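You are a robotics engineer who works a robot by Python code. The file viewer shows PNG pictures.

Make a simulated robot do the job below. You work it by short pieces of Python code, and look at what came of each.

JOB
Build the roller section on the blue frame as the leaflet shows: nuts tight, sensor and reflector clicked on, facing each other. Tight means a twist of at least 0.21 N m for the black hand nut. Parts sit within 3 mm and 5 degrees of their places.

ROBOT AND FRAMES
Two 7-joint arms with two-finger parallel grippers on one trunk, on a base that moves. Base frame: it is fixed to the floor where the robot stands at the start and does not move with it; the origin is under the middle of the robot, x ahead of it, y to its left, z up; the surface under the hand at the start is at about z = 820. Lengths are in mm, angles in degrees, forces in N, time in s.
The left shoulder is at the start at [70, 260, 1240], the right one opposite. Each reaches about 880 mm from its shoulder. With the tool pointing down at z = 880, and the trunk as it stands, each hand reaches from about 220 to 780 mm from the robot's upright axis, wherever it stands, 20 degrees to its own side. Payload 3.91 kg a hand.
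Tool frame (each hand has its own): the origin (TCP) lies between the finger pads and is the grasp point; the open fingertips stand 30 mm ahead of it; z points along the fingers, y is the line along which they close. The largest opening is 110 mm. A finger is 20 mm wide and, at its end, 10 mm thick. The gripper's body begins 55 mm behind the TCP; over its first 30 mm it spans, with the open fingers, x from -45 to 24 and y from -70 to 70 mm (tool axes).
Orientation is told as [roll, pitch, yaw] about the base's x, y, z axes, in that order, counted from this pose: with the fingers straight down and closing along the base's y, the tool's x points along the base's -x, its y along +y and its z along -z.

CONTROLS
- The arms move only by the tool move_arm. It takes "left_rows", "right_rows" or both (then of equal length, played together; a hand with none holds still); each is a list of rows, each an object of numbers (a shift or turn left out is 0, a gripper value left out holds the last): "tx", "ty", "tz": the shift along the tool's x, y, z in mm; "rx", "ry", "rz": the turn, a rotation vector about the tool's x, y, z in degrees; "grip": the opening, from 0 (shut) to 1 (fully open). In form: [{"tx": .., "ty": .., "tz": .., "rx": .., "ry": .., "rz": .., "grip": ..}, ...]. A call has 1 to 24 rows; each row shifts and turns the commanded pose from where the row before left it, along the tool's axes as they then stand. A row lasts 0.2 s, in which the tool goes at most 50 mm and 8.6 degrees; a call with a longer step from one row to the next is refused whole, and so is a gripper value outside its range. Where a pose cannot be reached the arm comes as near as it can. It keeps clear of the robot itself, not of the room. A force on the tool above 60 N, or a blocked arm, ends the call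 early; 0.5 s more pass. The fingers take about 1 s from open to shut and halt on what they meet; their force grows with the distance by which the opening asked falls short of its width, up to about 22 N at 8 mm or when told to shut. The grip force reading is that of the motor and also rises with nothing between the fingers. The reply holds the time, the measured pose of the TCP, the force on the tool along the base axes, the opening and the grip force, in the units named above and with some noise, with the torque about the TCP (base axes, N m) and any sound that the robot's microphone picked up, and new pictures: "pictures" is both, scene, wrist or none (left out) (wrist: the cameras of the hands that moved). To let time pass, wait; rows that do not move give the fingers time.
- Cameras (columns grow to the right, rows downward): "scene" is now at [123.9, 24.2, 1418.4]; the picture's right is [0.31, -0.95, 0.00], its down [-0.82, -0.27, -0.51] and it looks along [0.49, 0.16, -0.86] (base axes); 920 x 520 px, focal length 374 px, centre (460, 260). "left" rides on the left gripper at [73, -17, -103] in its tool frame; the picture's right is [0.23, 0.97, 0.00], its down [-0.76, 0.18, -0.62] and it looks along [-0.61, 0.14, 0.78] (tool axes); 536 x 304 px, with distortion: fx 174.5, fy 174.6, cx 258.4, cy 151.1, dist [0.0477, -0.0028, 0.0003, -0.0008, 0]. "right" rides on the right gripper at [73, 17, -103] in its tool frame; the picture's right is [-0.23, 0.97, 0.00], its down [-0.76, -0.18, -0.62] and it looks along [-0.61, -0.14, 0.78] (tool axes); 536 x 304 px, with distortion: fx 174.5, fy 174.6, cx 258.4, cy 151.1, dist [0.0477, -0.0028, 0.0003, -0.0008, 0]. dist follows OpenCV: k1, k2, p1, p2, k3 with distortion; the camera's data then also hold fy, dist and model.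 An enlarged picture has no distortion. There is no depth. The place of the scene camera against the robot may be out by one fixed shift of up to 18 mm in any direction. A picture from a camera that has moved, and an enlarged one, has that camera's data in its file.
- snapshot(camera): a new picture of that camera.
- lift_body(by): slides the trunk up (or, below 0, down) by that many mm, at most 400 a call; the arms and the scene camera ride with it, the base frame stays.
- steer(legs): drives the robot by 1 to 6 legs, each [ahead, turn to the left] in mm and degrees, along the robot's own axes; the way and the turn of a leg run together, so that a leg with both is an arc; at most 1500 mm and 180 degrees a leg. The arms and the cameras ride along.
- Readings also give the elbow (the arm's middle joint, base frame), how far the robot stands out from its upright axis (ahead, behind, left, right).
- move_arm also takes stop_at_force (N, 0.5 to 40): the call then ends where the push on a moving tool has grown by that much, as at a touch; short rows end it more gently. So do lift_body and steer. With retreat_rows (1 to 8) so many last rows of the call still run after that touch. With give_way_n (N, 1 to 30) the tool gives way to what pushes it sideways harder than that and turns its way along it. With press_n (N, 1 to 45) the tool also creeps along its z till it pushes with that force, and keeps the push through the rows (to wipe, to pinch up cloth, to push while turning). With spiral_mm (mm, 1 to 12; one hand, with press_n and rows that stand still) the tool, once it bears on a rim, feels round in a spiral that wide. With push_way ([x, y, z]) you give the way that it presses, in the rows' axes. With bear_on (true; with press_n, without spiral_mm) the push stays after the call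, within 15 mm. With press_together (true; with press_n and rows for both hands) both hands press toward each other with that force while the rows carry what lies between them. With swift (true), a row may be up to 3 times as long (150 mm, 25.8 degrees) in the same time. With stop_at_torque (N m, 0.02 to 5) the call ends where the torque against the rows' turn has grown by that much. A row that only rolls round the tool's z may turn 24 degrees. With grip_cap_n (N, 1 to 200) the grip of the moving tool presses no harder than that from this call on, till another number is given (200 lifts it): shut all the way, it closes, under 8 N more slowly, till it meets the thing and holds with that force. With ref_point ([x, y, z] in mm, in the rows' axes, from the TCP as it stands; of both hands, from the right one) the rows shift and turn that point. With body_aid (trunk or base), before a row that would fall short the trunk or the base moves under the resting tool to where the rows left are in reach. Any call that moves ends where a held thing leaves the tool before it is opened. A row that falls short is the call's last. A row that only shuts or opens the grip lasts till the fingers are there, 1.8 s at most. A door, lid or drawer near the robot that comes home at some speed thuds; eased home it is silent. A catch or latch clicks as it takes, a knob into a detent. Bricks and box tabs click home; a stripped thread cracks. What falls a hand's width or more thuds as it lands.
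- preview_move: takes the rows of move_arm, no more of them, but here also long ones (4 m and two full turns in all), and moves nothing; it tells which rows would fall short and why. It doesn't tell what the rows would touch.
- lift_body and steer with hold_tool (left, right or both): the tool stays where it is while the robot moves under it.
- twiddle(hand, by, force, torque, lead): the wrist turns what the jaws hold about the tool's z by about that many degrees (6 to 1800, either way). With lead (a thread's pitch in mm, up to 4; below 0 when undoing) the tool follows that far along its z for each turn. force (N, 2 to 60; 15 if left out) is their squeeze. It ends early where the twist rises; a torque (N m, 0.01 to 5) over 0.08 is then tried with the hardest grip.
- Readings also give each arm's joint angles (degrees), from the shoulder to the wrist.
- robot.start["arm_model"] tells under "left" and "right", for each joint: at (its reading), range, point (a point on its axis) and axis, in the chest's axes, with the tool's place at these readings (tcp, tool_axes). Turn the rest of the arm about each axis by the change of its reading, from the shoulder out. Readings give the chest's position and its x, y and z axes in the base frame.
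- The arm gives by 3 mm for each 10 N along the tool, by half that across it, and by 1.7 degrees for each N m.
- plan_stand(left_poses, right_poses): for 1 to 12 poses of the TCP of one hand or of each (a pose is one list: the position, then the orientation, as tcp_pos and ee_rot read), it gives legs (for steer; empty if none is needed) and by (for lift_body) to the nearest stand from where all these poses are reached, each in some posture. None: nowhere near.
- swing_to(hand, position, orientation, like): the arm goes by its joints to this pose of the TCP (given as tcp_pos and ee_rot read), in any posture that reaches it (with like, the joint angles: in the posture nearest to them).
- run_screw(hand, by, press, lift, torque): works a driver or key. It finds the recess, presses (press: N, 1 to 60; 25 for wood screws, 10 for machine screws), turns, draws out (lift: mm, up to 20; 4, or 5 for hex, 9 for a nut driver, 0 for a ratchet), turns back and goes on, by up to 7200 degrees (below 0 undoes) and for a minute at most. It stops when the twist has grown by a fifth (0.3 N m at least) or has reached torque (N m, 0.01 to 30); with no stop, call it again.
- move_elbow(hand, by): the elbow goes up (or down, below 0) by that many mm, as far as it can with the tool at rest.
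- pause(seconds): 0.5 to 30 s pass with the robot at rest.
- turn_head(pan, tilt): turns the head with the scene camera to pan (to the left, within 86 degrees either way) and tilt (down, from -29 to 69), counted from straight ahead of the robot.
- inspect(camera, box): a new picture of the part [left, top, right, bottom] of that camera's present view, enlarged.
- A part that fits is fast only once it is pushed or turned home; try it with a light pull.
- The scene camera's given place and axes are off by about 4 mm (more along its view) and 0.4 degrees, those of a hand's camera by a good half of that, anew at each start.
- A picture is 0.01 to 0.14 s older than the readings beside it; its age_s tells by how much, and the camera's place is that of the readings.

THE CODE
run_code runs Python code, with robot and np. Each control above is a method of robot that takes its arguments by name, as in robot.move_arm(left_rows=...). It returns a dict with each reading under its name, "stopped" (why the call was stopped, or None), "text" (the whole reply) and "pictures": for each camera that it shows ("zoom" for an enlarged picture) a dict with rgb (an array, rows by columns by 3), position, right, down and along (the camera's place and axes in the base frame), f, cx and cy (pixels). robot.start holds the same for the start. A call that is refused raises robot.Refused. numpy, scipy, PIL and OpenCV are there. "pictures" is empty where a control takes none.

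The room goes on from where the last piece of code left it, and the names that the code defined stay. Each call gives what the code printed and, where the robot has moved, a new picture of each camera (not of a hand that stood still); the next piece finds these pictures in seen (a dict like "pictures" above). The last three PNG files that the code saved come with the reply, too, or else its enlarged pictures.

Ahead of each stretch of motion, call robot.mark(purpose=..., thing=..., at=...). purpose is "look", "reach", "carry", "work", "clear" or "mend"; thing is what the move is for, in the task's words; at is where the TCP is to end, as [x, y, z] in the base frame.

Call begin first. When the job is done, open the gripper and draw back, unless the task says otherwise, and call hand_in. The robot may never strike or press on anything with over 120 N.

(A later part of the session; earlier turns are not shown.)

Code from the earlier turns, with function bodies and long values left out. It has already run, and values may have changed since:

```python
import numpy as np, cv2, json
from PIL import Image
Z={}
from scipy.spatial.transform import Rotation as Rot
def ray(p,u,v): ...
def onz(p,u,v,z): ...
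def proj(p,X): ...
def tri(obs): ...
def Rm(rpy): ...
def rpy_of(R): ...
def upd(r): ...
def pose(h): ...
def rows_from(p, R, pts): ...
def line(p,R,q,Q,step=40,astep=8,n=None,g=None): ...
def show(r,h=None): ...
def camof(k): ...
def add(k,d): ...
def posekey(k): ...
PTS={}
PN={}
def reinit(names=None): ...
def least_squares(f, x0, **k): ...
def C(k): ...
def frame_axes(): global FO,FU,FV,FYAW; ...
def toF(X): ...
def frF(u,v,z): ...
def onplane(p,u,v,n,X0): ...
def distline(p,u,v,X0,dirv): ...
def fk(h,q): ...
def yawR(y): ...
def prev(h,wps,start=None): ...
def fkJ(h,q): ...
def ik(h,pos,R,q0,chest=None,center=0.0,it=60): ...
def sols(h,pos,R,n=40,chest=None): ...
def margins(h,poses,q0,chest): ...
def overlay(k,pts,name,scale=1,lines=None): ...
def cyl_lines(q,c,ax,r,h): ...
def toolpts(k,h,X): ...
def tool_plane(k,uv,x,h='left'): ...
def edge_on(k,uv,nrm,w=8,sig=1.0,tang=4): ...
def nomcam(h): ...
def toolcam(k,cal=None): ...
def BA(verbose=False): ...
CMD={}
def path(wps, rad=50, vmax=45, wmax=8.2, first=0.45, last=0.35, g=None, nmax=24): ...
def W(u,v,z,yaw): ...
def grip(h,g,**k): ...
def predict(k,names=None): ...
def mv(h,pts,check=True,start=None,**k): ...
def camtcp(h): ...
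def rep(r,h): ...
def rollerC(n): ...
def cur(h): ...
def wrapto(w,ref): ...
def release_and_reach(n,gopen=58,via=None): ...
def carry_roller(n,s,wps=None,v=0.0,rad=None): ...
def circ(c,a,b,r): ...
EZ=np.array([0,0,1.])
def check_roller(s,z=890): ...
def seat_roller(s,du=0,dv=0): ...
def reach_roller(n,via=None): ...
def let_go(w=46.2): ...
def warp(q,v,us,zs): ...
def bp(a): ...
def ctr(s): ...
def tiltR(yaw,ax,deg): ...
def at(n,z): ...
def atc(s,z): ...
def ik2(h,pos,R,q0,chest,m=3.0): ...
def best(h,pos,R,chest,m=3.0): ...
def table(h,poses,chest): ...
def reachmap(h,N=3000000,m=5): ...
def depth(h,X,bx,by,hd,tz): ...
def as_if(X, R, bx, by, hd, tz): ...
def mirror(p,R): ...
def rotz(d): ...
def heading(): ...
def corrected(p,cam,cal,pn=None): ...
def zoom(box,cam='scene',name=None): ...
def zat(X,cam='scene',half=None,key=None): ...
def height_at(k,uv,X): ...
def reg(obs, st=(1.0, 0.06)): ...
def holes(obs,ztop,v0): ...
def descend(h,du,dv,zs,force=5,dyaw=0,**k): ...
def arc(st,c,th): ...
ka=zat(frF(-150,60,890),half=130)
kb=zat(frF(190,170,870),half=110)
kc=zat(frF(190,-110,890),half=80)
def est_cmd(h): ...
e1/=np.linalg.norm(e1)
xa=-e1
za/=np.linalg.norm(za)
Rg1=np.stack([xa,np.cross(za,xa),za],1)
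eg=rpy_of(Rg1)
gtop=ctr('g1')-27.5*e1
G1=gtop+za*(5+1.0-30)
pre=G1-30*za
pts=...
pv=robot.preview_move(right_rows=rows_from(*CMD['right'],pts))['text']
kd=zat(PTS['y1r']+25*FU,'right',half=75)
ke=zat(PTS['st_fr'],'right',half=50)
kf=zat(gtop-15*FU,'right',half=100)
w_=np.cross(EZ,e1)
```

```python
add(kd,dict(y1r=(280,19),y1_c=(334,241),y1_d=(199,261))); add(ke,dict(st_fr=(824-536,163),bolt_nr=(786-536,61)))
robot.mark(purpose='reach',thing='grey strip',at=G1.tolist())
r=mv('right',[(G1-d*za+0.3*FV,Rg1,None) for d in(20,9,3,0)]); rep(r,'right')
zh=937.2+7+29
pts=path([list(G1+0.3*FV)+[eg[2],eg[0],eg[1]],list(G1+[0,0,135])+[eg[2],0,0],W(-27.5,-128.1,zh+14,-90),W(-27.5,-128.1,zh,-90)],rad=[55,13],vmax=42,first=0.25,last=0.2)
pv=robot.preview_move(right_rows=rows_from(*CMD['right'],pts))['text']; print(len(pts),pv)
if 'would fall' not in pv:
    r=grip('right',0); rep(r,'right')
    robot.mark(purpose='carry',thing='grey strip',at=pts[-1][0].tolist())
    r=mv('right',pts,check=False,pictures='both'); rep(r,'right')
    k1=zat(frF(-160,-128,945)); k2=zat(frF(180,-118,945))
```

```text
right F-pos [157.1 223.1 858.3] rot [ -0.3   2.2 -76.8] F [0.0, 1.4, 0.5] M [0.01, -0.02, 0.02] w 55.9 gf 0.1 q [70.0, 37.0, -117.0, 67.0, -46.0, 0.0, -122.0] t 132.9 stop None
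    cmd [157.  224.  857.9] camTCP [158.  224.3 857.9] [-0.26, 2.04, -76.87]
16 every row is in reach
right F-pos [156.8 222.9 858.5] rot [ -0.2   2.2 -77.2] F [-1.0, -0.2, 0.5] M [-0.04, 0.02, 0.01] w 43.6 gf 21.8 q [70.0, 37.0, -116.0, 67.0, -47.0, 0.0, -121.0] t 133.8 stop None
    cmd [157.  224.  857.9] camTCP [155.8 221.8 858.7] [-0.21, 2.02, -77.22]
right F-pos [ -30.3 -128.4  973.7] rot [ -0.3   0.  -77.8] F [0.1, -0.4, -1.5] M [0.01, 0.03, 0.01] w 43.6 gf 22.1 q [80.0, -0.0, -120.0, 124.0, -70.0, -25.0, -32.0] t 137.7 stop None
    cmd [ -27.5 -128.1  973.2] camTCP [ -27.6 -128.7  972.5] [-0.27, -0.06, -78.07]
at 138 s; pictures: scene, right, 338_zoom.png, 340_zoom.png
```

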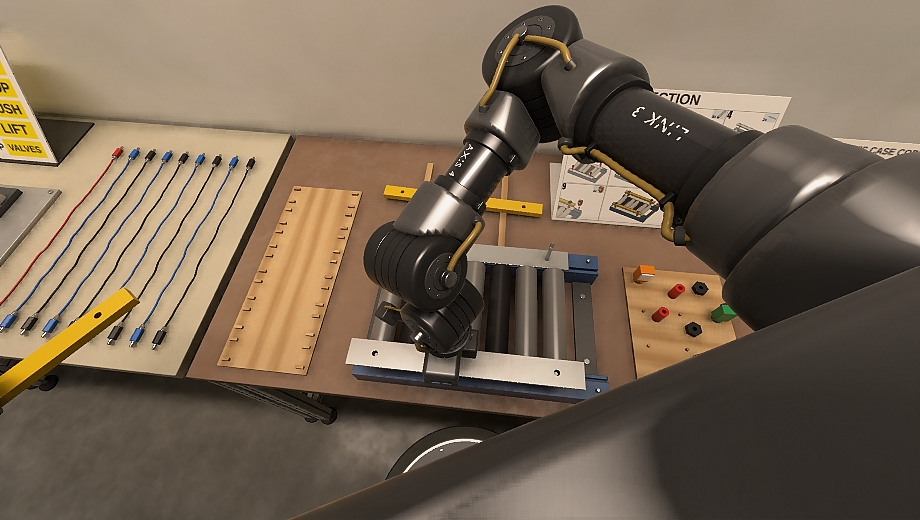

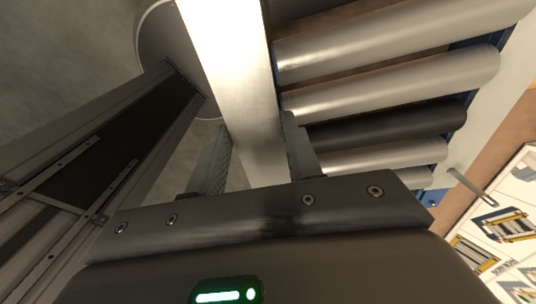

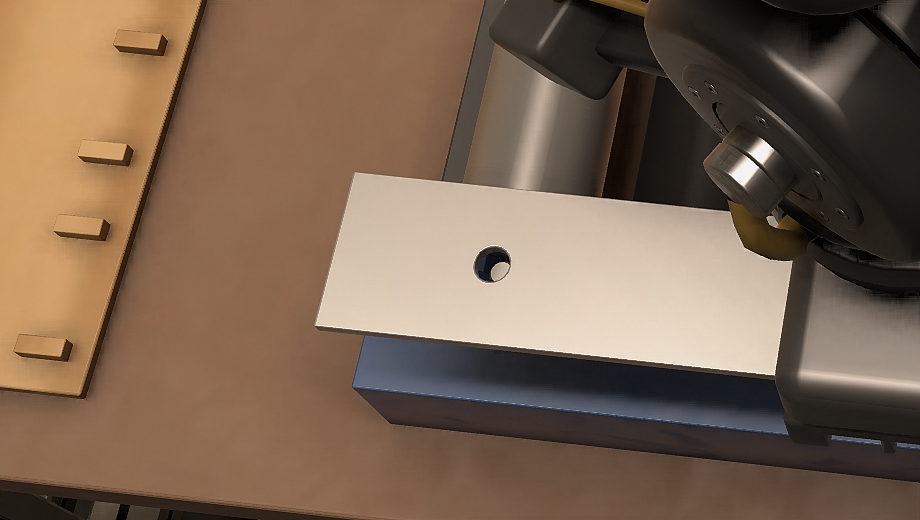

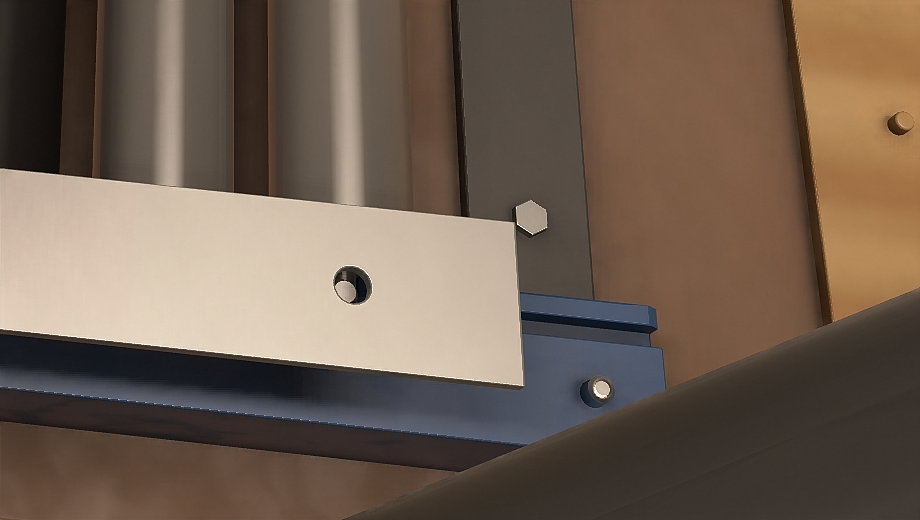

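```python
reg([(k1,'c_nol',353,387),(k1,'b_nol',391,423),(k2,'bolt_nr',533,216.5),(k2,'peg_n',601,387.5),(k2,'c_nir',662,348),(k2,'pg2',903,122)])
holes([(k1,492.5,264),(k2,352.5,285)],949.2,-128.3)
for n in('st_nl','st_nr'): print(n,toF(PTS[n]),proj(C(k1 if n=='st_nl' else k2),PTS[n]))
```

```text
reg [-0.14, -0.03, 0.0, 0.01, 0.01, -0.04] max res 1.1
  z fixed [-150.1 -129.   949.2]  v fixed [-150.8 -128.3  946.5]
  z fixed [ 149.5 -129.3  949.2]  v fixed [ 150.4 -128.3  945.2]
st_nl [-150.3 -128.2  937.2] [[500.9 273.2]]
st_nr [ 150.1 -128.   937.2] [[344.9 290.7]]
at 138 s; pictures: none, as the robot has not moved
```

```python
robot.mark(purpose='carry',thing='grey strip',at=frF(-27.3,-127.1,910).tolist())
r=descend('right',0.2,1.0,[971,967,964,961,956,946,936,926,918,913,910],pictures='both')
k1=zat(frF(-150,-128,900)); k2=zat(frF(150,-128,900))
```

```text
right F-pos [ -27.6 -127.7  909.4] rot [ -0.3  -0.1 -77.8] F [-0.2, 0.4, -2.6] M [0.04, -0.01, 0.0] w 43.6 gf 22.1 q [72.0, 1.0, -124.0, 114.0, -65.0, -30.0, -43.0] t 141.1 stop None
    cmd [ -27.3 -127.1  910. ] camTCP [ -26.2 -126.6  910.6] [-0.26, 0.08, -77.89]
at 141 s; pictures: scene, right, 346_zoom.png, 348_zoom.png
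```

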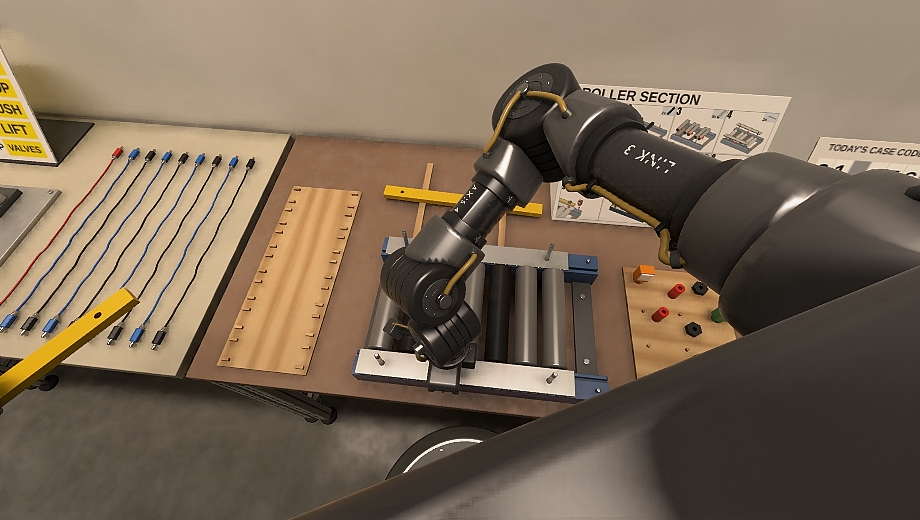

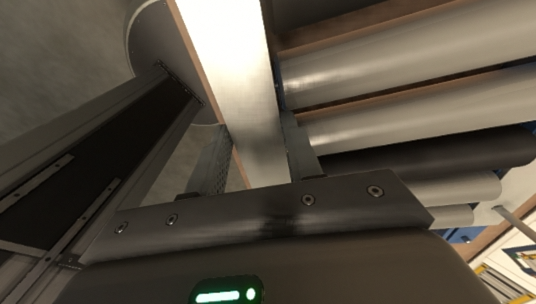

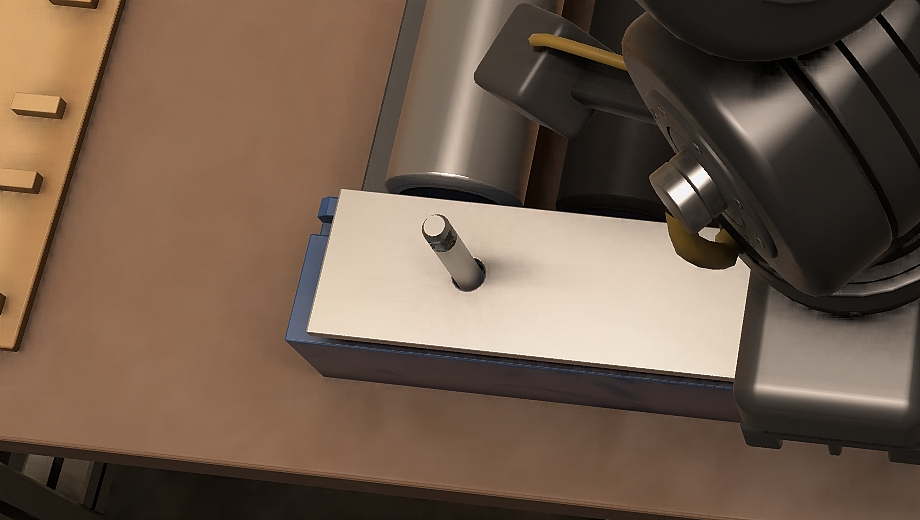

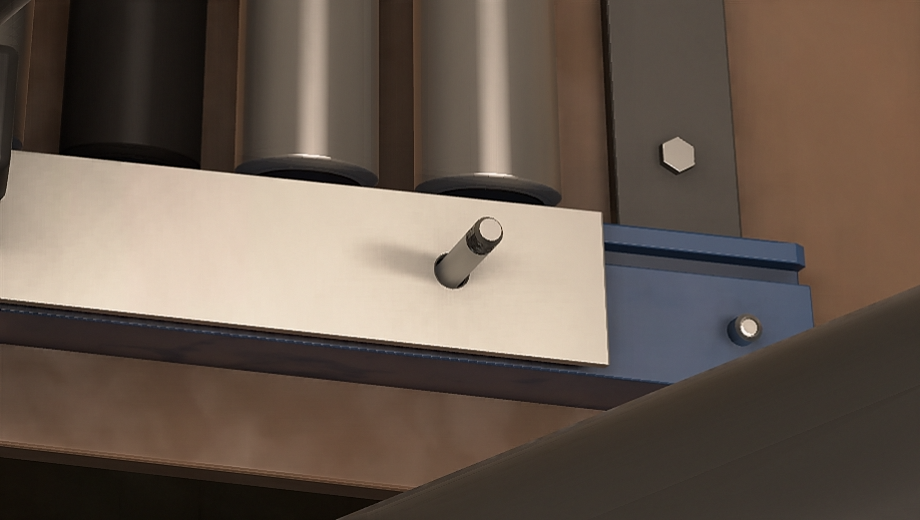

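```python
YS=-130   # hand yaw against the frame for the small parts
robot.mark(purpose='clear',thing='grey strip',at=frF(-27,-127,950).tolist())
r=grip('right',48/110); rep(r,'right')
def reach_part(n,ztcp,via,yaw=YS,gopen=40,thing='red spacer',rad=None,ztop=950,h='right'):
    f=toF(PTS[n]); w0=wrapto(cur(h),FYAW+yaw)
    pts=path([w0]+via+[W(f[0],f[1],ztop,yaw),W(f[0],f[1],ztcp,yaw)],rad=rad or [30]+[60]*(len(via)-1)+[45],first=0.3,last=0.2)
    pts=[(p,R,gopen/110 if i>2 else None) for i,(p,R,_) in enumerate(pts)]
    robot.mark(purpose='reach',thing=thing,at=pts[-1][0].tolist())
    r=mv(h,pts,pictures='both'); rep(r,h); return r
r=reach_part('sp4',862.6-20+30,[W(-27.3,-127.1,955,-90),W(150,-10,960,-110)],ztop=960)
k1=zat(PTS['sp4'],'right',half=50); k2=zat(frF(0,-128,880),half=135)
```

```text
right F-pos [ -28.6 -127.3  910.1] rot [  0.1   0.1 -77.9] F [-0.8, -0.5, -0.1] M [-0.01, -0.01, 0.02] w 47.6 gf 0.1 q [72.0, 1.0, -124.0, 114.0, -65.0, -30.0, -42.0] t 141.9 stop None
    cmd [ -27.3 -127.1  910. ] camTCP [ -27.5 -127.9  909.6] [0.09, -0.03, -78.0]
right F-pos [427.   94.8 871.7] rot [   0.     0.2 -117.7] F [0.2, 1.0, 1.1] M [-0.02, -0.02, 0.03] w 39.4 gf 0.2 q [65.0, 75.0, -123.0, 93.0, -33.0, -9.0, -99.0] t 145.8 stop None
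    cmd [428.3  95.4 872.6] camTCP [429.1  96.3 872.4] [-0.1, 0.16, -117.76]
at 146 s; pictures: scene, right, 356_zoom.png, 358_zoom.png
```

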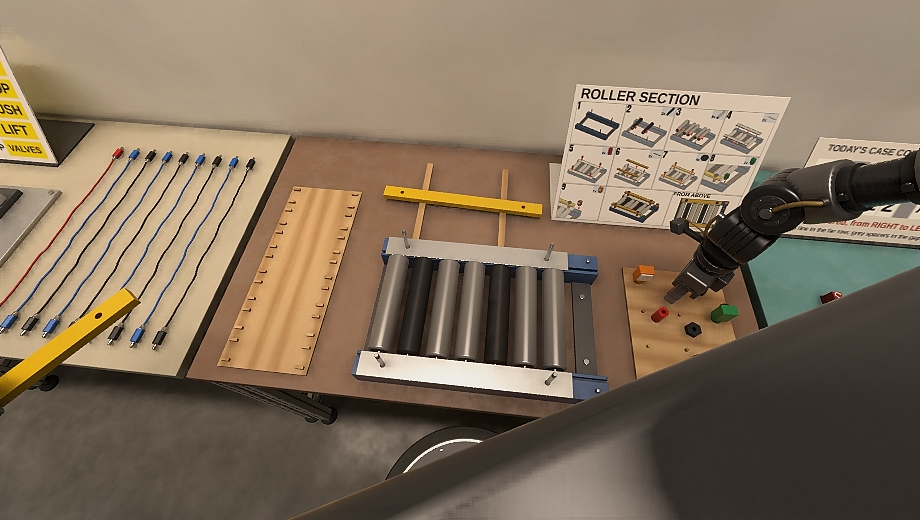

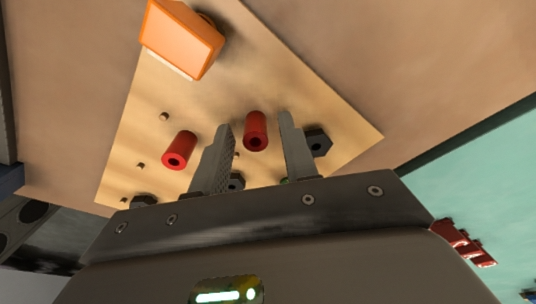

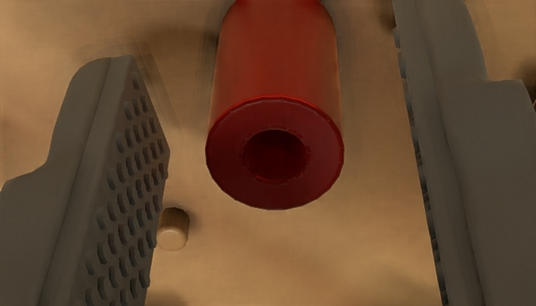

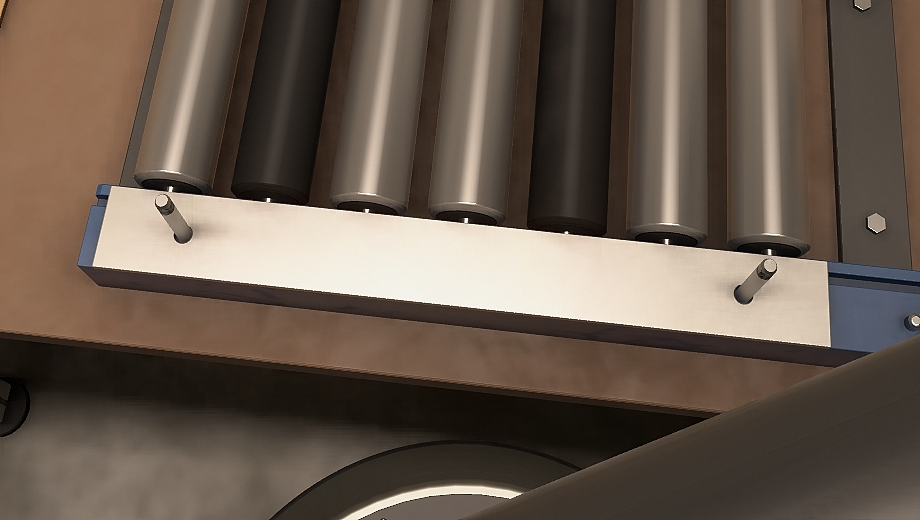

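```python
def tool_on(k,uv,z): return onz(toolcam(k),*uv,z)
def fit_circle(P):
    P=np.array(P)[:,:2]; A=np.c_[2*P,np.ones(len(P))]; s=np.linalg.lstsq(A,(P**2).sum(1),rcond=None)[0]; return s[:2],np.sqrt(s[2]+s[:2]@s[:2])
print('spacer in tool',fit_circle([tool_on(k1,uv,10) for uv in[(206,150),(344,152),(275,96),(275,209)]]),'hole',fit_circle([tool_on(k1,uv,10) for uv in[(243,156),(307,157),(275,130),(275,183)]]))
def carry_part(n,stud,z0,zh,via,yaw0=YS,yaw=YS,thing='red spacer',off=(0,0),h='right',rad=None,zlift=None):
    f=toF(CMD[h][0]); s=toF(PTS[stud]); o=yawR(FYAW+yaw)@np.array([off[0],off[1],0.]); s=s-np.array([o@FU,o@FV,0])
    pts=path([W(f[0],f[1],z0,yaw0),W(f[0],f[1],zlift or zh,yaw0)]+via+[W(s[0],s[1],zh+12,yaw),W(s[0],s[1],zh,yaw)],rad=rad or [70]+[60]*len(via)+[11],first=0.25,last=0.2)
    pv=robot.preview_move(**{h+'_rows':rows_from(*CMD[h],pts)})['text']
    if 'would fall' in pv: raise RuntimeError(pv)
    robot.mark(purpose='reach',thing=thing,at=CMD[h][0].tolist())
    r=grip(h,0); print('grip',r[h+'_width'],r[h+'_ft_force'],r[h+'_moment'])
    robot.mark(purpose='carry',thing=thing,at=pts[-1][0].tolist())
    r=mv(h,pts,check=False,pictures='both'); rep(r,h); return r
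# spacer bottom is 44.6 under the TCP; hover 8 mm over the stud tip
r=carry_part('sp4','st_fl',872.6,937.2+8+44.6,[W(230,60,1002,YS)])
k1=zat(CMD['right'][0]+[0,0,-45],'right',half=70); k2=zat(frF(-150,128,940))
```

```text
spacer in tool (array([-1., -0.]), np.float64(10.00365907380242)) hole (array([-1.4, -0.1]), np.float64(4.682130524562729))
grip 18.5 [-0.2, 0.4, 0.0] [0.01, 0.0, -0.01]
right F-pos [-151.6  127.4  989.8] rot [   0.     0.3 -117.7] F [0.0, 0.4, -0.3] M [0.0, 0.0, 0.04] w 18.5 gf 22.4 q [81.0, 3.0, -107.0, 63.0, -71.0, -0.0, -53.0] t 150.7 stop None
    cmd [-150.   128.3  989.8] camTCP [-149.6  127.9  989.5] [-0.12, 0.18, -117.78]
at 151 s; pictures: scene, right, 365_zoom.png, 367_zoom.png
```

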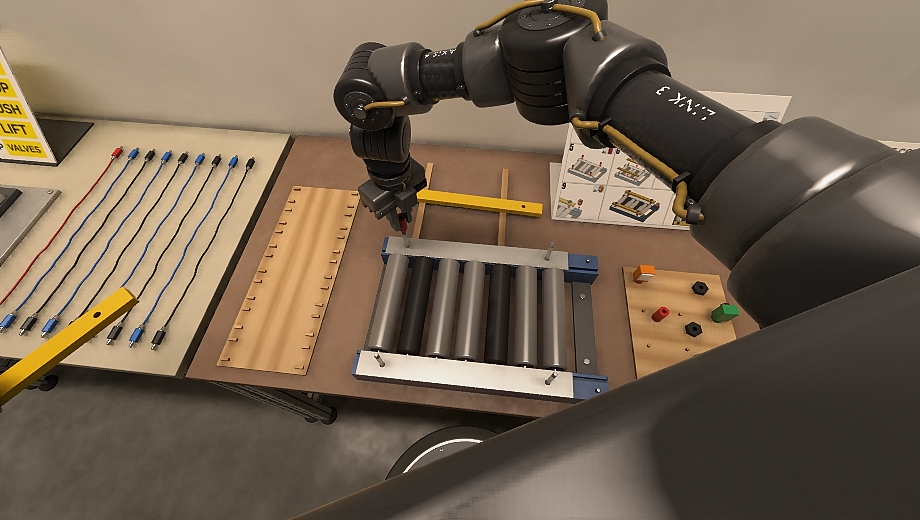

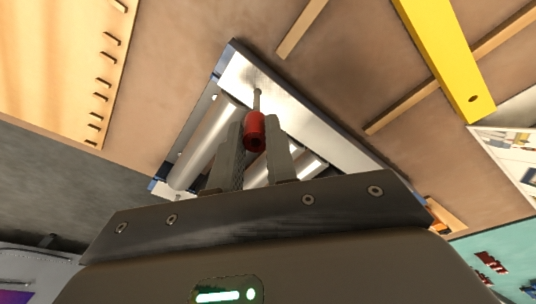

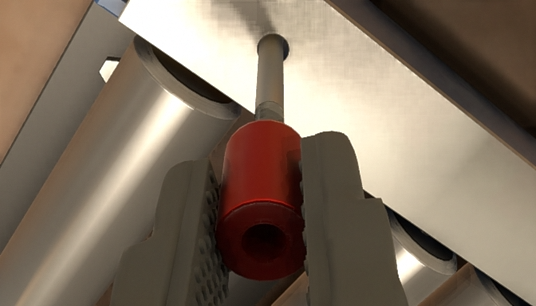

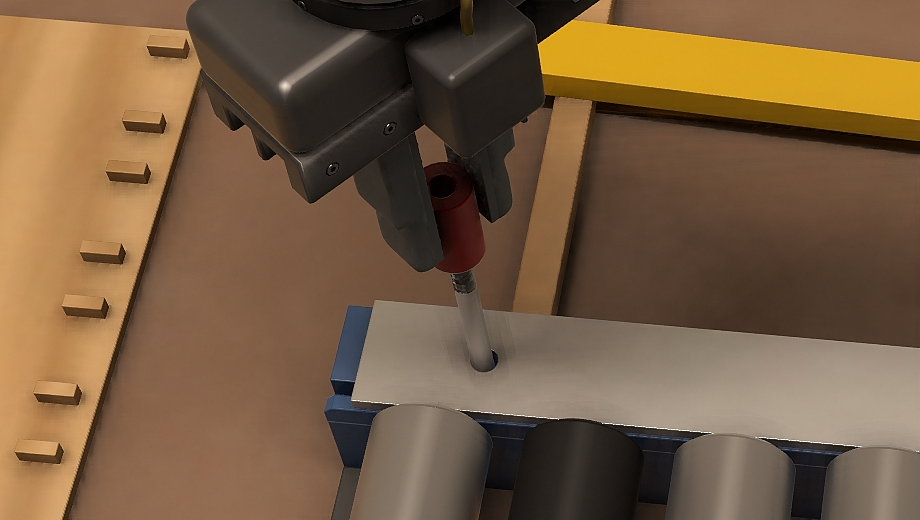

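```python
EX=np.array([1.,0,0]);EY=np.array([0,1.,0])
def draw(q,L,name,scale=2,crop=None,cols=None):
    im=cv2.resize(np.ascontiguousarray(q['rgb']),None,fx=scale,fy=scale,interpolation=cv2.INTER_CUBIC)
    for i,l in enumerate(L):
        uv=proj(q,l)*scale
        cv2.polylines(im,[np.round(uv*16).astype(np.int32)],False,(cols[i] if cols else (0,255,255)),1,cv2.LINE_AA,4)
    im=Image.fromarray(im)
    if crop is not None:
        u,v=(proj(q,crop[0])[0]*scale).astype(int); im=im.crop((u-crop[1],v-crop[2],u+crop[1],v+crop[2]))
    if name: im.save(name)
    return im
def hover_view(stud,rad,ztop_t,zbot_t,h='right',off=(0,0),zbase=875.3,half=50,scene=True,hole=4.7):
    p,R=CMD[h]; k=zat(p+[0,0,-(ztop_t+45)],h,half=half); q=toolcam(k)
    s=R.T@(PTS[stud]-p); print('stud in tool (by command)',s)
    o=np.array([off[0],off[1],0])
    L=[circ(o+[0,0,ztop_t],EX,EY,rad),circ(o+[0,0,zbot_t],EX,EY,rad),circ(o+[0,0,ztop_t],EX,EY,hole)]+[circ([s[0],s[1],p[2]-z],EX,EY,4) for z in(zbase,937.2-13)]
    a=draw(q,L,None,2,cols=[(0,255,255)]*3+[(0,255,0)]*2).crop((286,0,786,612))
    print('px(2x) per mm x,y at stud base',2*(proj(q,[s[0]+1,s[1],p[2]-zbase])-proj(q,[s[0],s[1],p[2]-zbase])),2*(proj(q,[s[0],s[1]+1,p[2]-zbase])-proj(q,[s[0],s[1],p[2]-zbase])),'at part top',2*(proj(q,[1,0,ztop_t])-proj(q,[0,0,ztop_t])))
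    ims=[a]
    if scene:
        k2=zat(PTS[stud]); q2=C(k2); c=p+R@o
        L=[circ(c-[0,0,ztop_t],EX,EY,rad),circ(c-[0,0,zbot_t],EX,EY,rad),circ(c-[0,0,ztop_t],EX,EY,hole)]+[circ([*PTS[stud][:2],z],EX,EY,4) for z in(zbase,937.2-13)]
        ims.append(draw(q2,L,None,2,crop=(PTS[stud],250,306),cols=[(0,255,255)]*3+[(0,255,0)]*2))
    Image.fromarray(np.hstack([np.array(i) for i in ims])).save('o1.png'); return k
k=hover_view('st_fl',10,10,44.6,off=(-1,0),half=60)
```

```text
stud in tool (by command) [-0.  -0.  52.6]
px(2x) per mm x,y at stud base [[-1.7 -7. ]] [[ 7.  -1.6]] at part top [[-2.8 -9.3]]
at 151 s; pictures: o1.png
```

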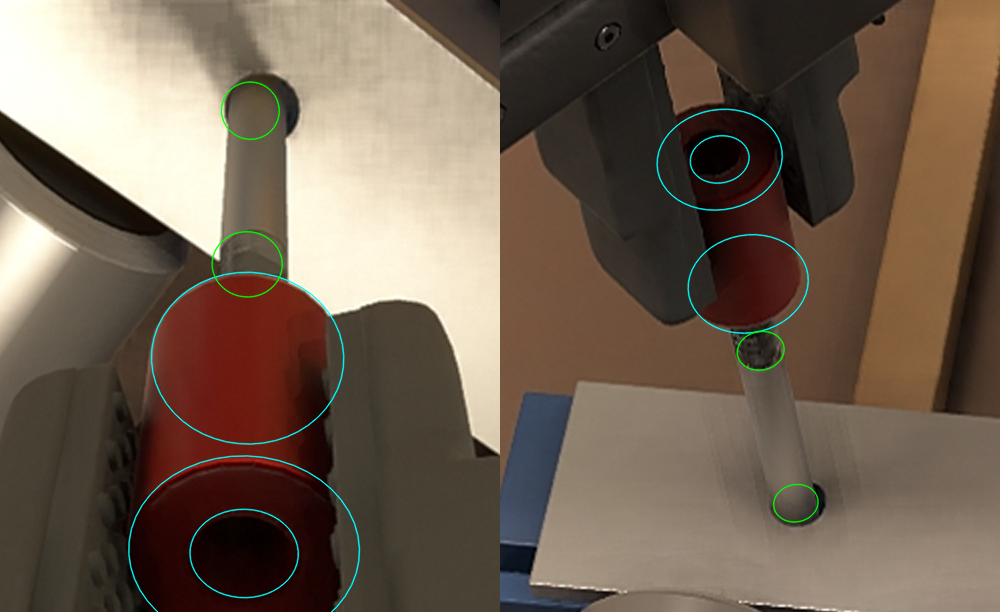

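```python
def tool_shift(h,x,y):
    d=CMD[h][1]@np.array([x,y,0.]); return d@FU,d@FV
def seat_spacer(x,y):
    du,dv=tool_shift('right',x,y); f=toF(CMD['right'][0])
    robot.mark(purpose='carry',thing='red spacer',at=frF(f[0]+du,f[1]+dv,920).tolist())
    r=descend('right',du,dv,[987,983,980,977,972,962,952,942,932,925,922,920,918.5,917],force=4,pictures='wrist')
    z=(pose('right')[0][2]+camtcp('right')[0][2])/2
    if r['stopped']: CMD['right'][0][2]=z
    return z
z=seat_spacer(1.2,0.7)
```

```text
right F-pos [-150.1  128.5  966.8] rot [   0.     0.2 -117.7] F [0.8, -1.3, -0.8] M [-0.06, -0.04, 0.0] w 18.5 gf 22.7 q [79.0, 1.0, -108.0, 59.0, -69.0, -0.0, -55.0] t 152.8 stop stopped in row 7 (right hand): the force on the tool changed by as much as was asked; the commanded pose now lies on the row's line, as far along as the tool got
   > stopped in row 7 (right hand): the force on the tool changed by as much as was asked; the commanded pose now lies on the row's line, as far along as the tool got
    cmd [-150.5  129.6  966.8] camTCP [-150.7  128.3  969.2] [-0.2, 0.01, -117.87]
at 153 s; pictures: scene, right
```

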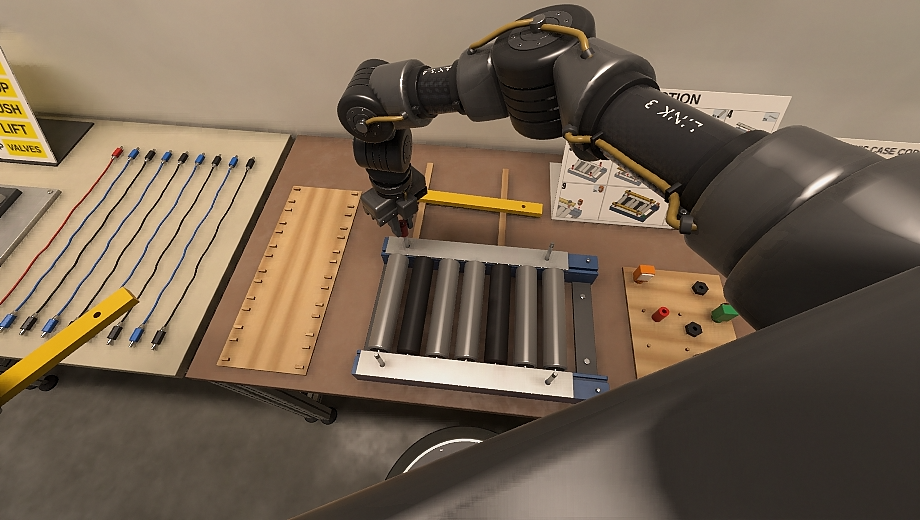

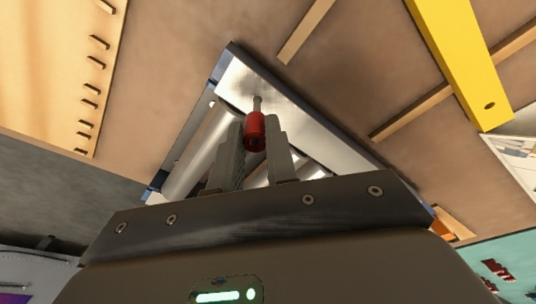

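```python
k=hover_view('st_fl',10,10,44.6,off=(-1,0),half=60)
```

```text
stud in tool (by command) [-1.2 -0.7 30.8]
px(2x) per mm x,y at stud base [[-1.9 -7.3]] [[ 7.6 -1.7]] at part top [[-2.8 -9.3]]
at 153 s; pictures: o1.png
```

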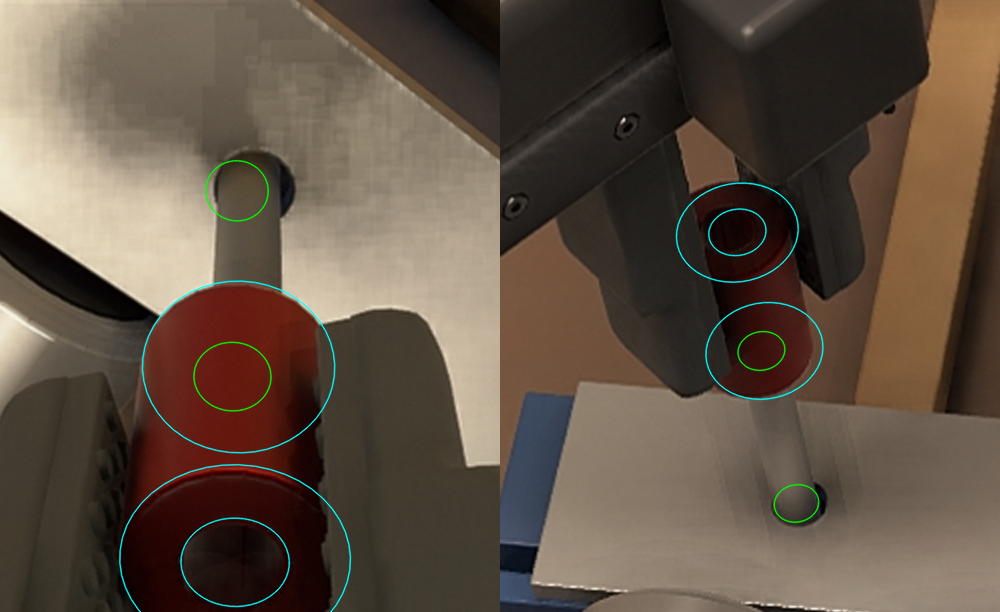

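```python
du,dv=tool_shift('right',-0.1,0.9); f=toF(CMD['right'][0])
r=descend('right',du,dv,[967.5,965,960,952,942,932,925,922,920,918.5,917],force=6,pictures='wrist')
z=(pose('right')[0][2]+camtcp('right')[0][2])/2
if r['stopped']: CMD['right'][0][2]=z
k=hover_view('st_fl',10,10,44.6,off=(-1,0),half=60)
```

```text
right F-pos [-150.9  128.6  965.9] rot [   0.     0.2 -117.7] F [0.4, -0.6, -0.6] M [-0.01, -0.01, 0.0] w 18.5 gf 22.0 q [79.0, 2.0, -108.0, 59.0, -69.0, -0.0, -55.0] t 154.1 stop stopped in row 4 (right hand): the force on the tool changed by as much as was asked; the commanded pose now lies on the row's line, as far along as the tool got
   > stopped in row 4 (right hand): the force on the tool changed by as much as was asked; the commanded pose now lies on the row's line, as far along as the tool got
    cmd [-149.8  130.2  965.9] camTCP [-150.9  129.5  966.8] [-0.18, 0.12, -117.8]
stud in tool (by command) [-1.1 -1.6 29.1]
px(2x) per mm x,y at stud base [[-1.9 -7.4]] [[ 7.6 -1.7]] at part top [[-2.8 -9.3]]
at 154 s; pictures: scene, o1.png
```

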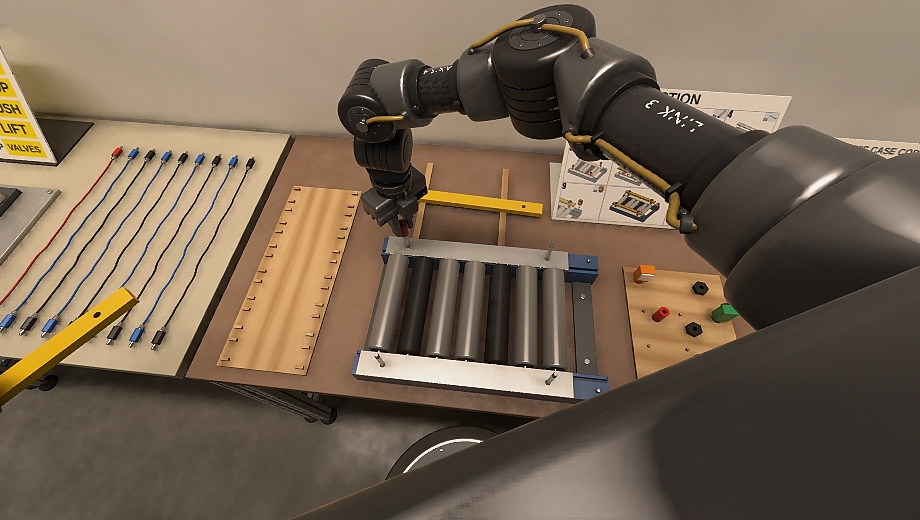

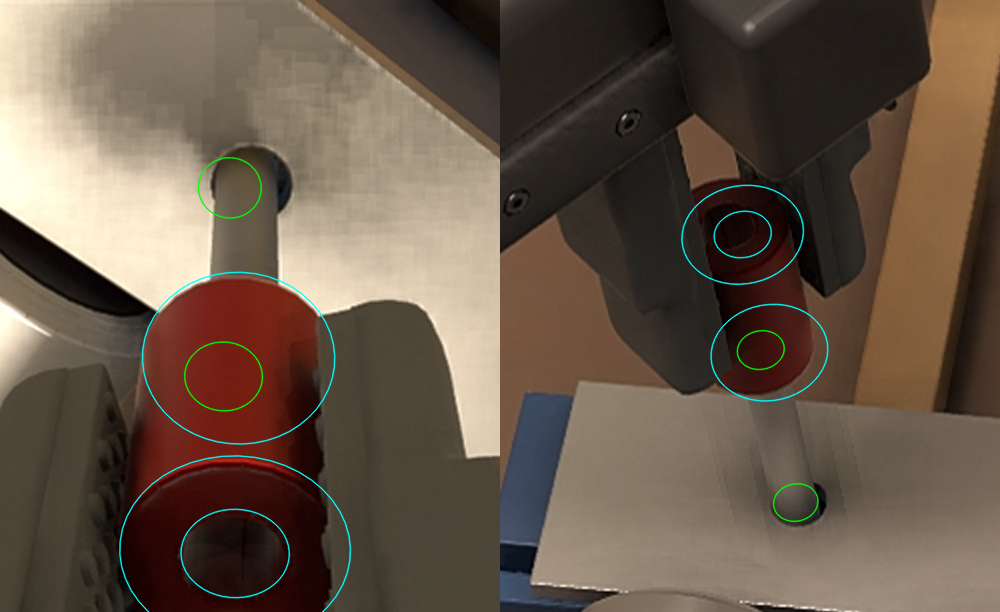

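```python
robot.mark(purpose='mend',thing='red spacer',at=frF(-149,130,920).tolist())
du,dv=tool_shift('right',-0.8,0.7); f=toF(CMD['right'][0]); print(du,dv)
r=descend('right',du,dv,[967.5,967.3,965,962,958,952,942,932,925,922,920,918.5,917],force=6,pictures='wrist')
z=(pose('right')[0][2]+camtcp('right')[0][2])/2
if r['stopped']: CMD['right'][0][2]=z
k=hover_view('st_fl',10,10,44.6,off=(-1,0),half=60)
```

```text
1.0627868812757602 0.022001022434053462
right F-pos [-149.5  128.   919.1] rot [   0.     0.3 -117.7] F [-0.4, -0.8, 0.7] M [0.02, -0.01, -0.01] w 18.4 gf 22.0 q [74.0, -1.0, -111.0, 51.0, -64.0, 0.0, -59.0] t 157.5 stop None
    cmd [-148.7  130.3  917. ] camTCP [-149.6  129.2  918.8] [-0.17, 0.12, -117.77]
stud in tool (by command) [ -0.3  -2.3 -20.2]
px(2x) per mm x,y at stud base [[-2.4 -8.5]] [[ 9.5 -2. ]] at part top [[-2.8 -9.3]]
at 157 s; pictures: scene, right, o1.png
```

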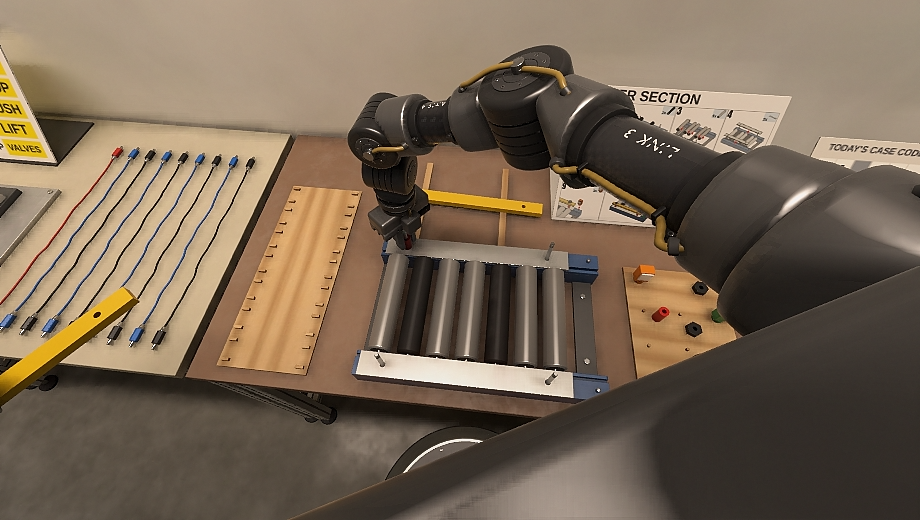

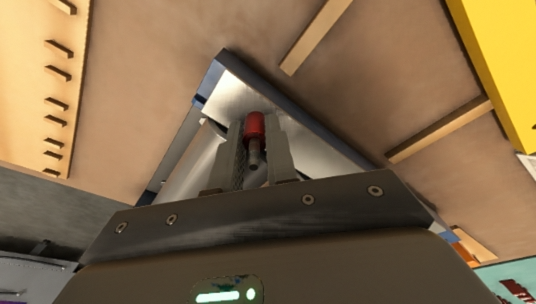

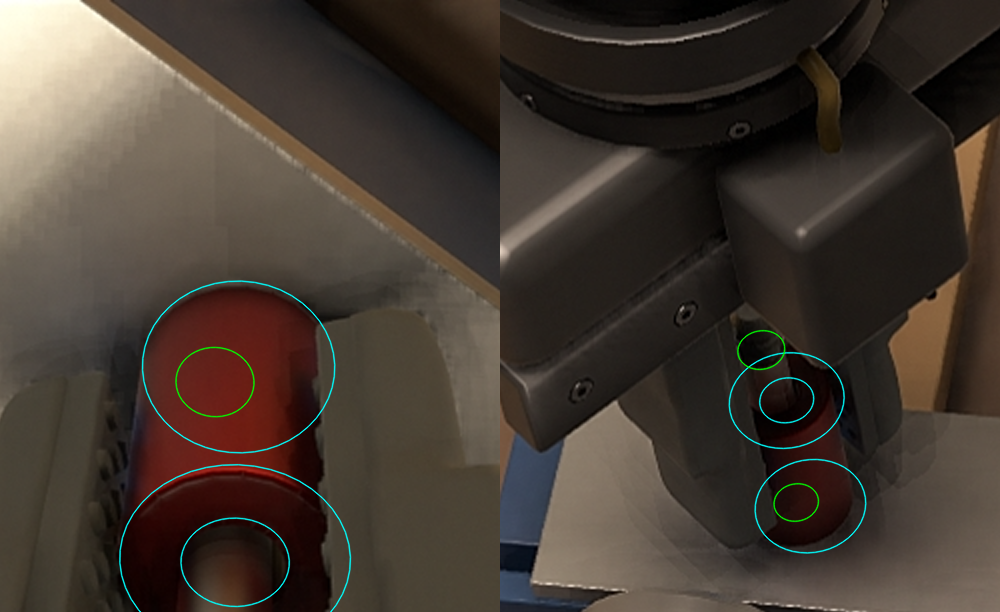

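```python
PV={'left':1.0,'right':3.0}
def fuse(h,contact=False):
    if not CMD.get(h): CMD[h]=est_cmd(h); PV[h]=0.7; return
    m=est_cmd(h)[0]; K=PV[h]/(PV[h]+0.7); d=m-CMD[h][0]
    if not contact: CMD[h]=(CMD[h][0]+K*d,CMD[h][1]); PV[h]=(1-K)*PV[h]+0.01
_mv=mv
def mv(h,pts,contact=False,**k):
    r=_mv(h,pts,**k)
    if r['stopped']: PV[h]+=1.5
    F=np.linalg.norm(r[h+'_ft_force'])
    fuse(h,contact or F>4.5); return r
def grip(h,g,**k):
    p,R=CMD.get(h) or pose(h)
    return _mv(h,[(p,R,g)],check=False,**k)
robot.mark(purpose='clear',thing='red spacer',at=frF(-150,128,980).tolist())
r=grip('right',30/110); fuse('right'); rep(r,'right')
f=toF(CMD['right'][0])
r=reach_part('sp3',872.6,[W(f[0],f[1],985,YS),W(0,40,975,YS)],ztop=960,rad=[18,80,45])
k1=zat(PTS['sp3'],'right',half=50); k2=zat(frF(-150,128,900))
```

```text
right F-pos [-149.8  128.3  918.7] rot [   0.     0.3 -117.7] F [0.0, -0.1, 0.0] M [0.0, 0.01, -0.01] w 29.6 gf 0.1 q [74.0, -1.0, -111.0, 51.0, -64.0, -0.0, -59.0] t 158.0 stop None
    cmd [-149.7  129.1  918.3] camTCP [-150.   129.5  918.4] [-0.14, 0.17, -117.77]
right F-pos [386.3  38.8 872.4] rot [  -0.1    0.1 -117.7] F [-0.4, -0.1, 0.8] M [-0.01, 0.01, 0.02] w 39.3 gf 0.1 q [60.0, 75.0, -120.0, 106.0, -33.0, -20.0, -93.0] t 162.1 stop None
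    cmd [386.2  38.5 872.4] camTCP [386.4  38.4 872.1] [-0.16, -0.08, -117.78]
at 162 s; pictures: scene, right, 408_zoom.png, 410_zoom.png
```

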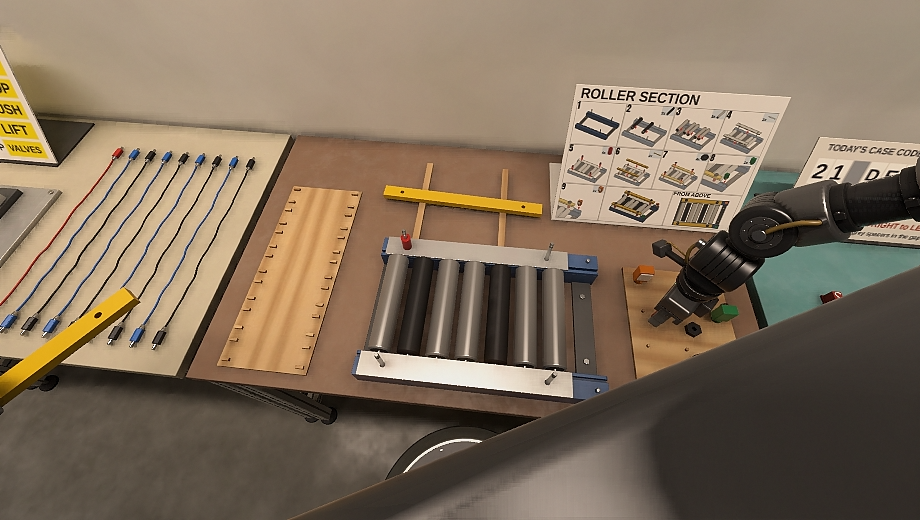

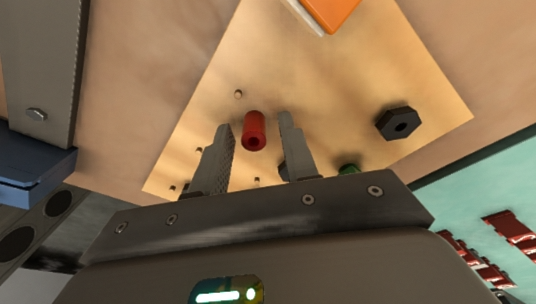

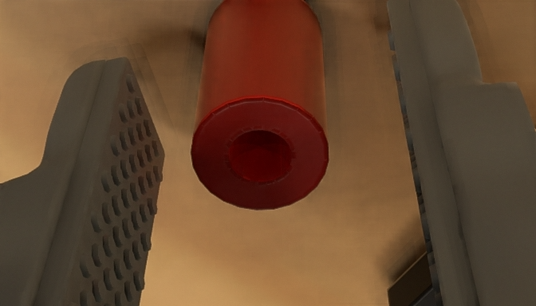

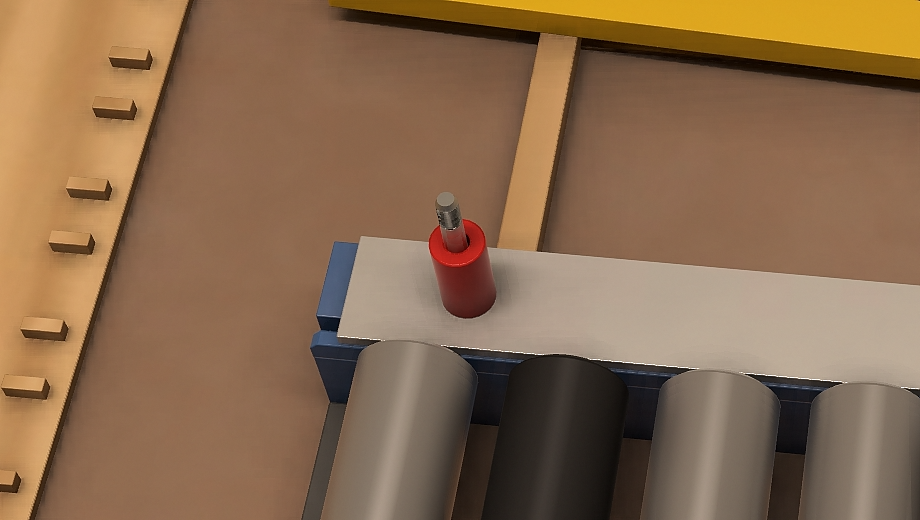

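```python
print('spacer in tool',fit_circle([tool_on(k1,uv,10) for uv in[(192,152),(328,153),(260,97),(260,209)]]))
r=carry_part('sp3','st_nl',872.4,937.2+8+44.6,[W(150,10,1000,YS),W(-60,-70,1002,YS)],zlift=975)
k=hover_view('st_nl',10,8.5,43.1,off=(0,0),half=60)
```

```text
spacer in tool (array([-0.4, -1.3]), np.float64(9.860547419695418))
grip 18.5 [0.2, 0.4, 0.5] [-0.02, -0.03, 0.02]
right F-pos [-150.4 -128.3  990.8] rot [   0.     0.  -117.7] F [-0.5, 0.4, -0.4] M [0.01, -0.01, 0.01] w 18.5 gf 22.1 q [83.0, -12.0, -114.0, 102.0, -69.0, -11.0, -1.0] t 166.9 stop None
    cmd [-150.1 -128.1  990. ] camTCP [-149.1 -127.5  989.9] [-0.11, -0.07, -117.69]
stud in tool (by command) [ 0.1 -0.2 52.8]
px(2x) per mm x,y at stud base [[-1.7 -7. ]] [[ 7.  -1.6]] at part top [[-2.8 -9.3]]
at 167 s; pictures: scene, right, o1.png
```

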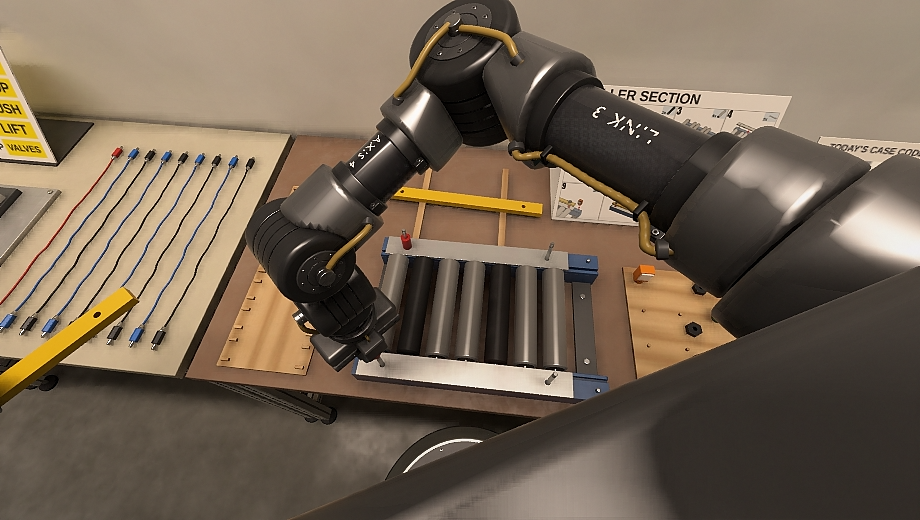

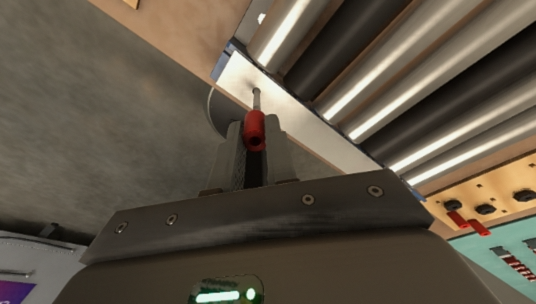

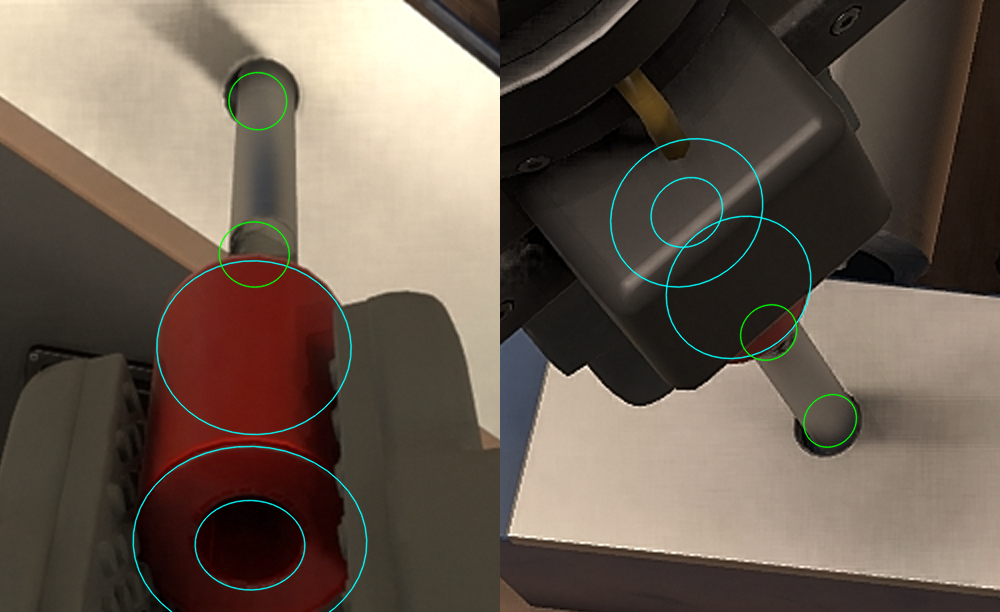

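```python
def seat_spacer(x,y):
    du,dv=tool_shift('right',x,y); f=toF(CMD['right'][0])
    robot.mark(purpose='carry',thing='red spacer',at=frF(f[0]+du,f[1]+dv,919).tolist())
    r=descend('right',du,dv,[987,982,978,973,969,965,960,950,940,930,924,920.5,918.5],force=5,pictures='wrist')
    return pose('right')[0][2]
z=seat_spacer(0.4,1.2)
```

```text
right F-pos [-149.9 -127.3  919.7] rot [   0.     0.1 -117.7] F [-0.3, 0.4, 2.6] M [-0.02, -0.02, 0.01] w 18.5 gf 22.0 q [75.0, -12.0, -120.0, 93.0, -64.0, -16.0, -9.0] t 170.9 stop stopped in row 13 (right hand): the force on the tool changed by as much as was asked; the commanded pose now lies on the row's line, as far along as the tool got
   > stopped in row 13 (right hand): the force on the tool changed by as much as was asked; the commanded pose now lies on the row's line, as far along as the tool got
    cmd [-149.7 -127.   919.7] camTCP [-149.5 -126.9  919.8] [-0.06, -0.05, -117.8]
at 171 s; pictures: scene, right
```

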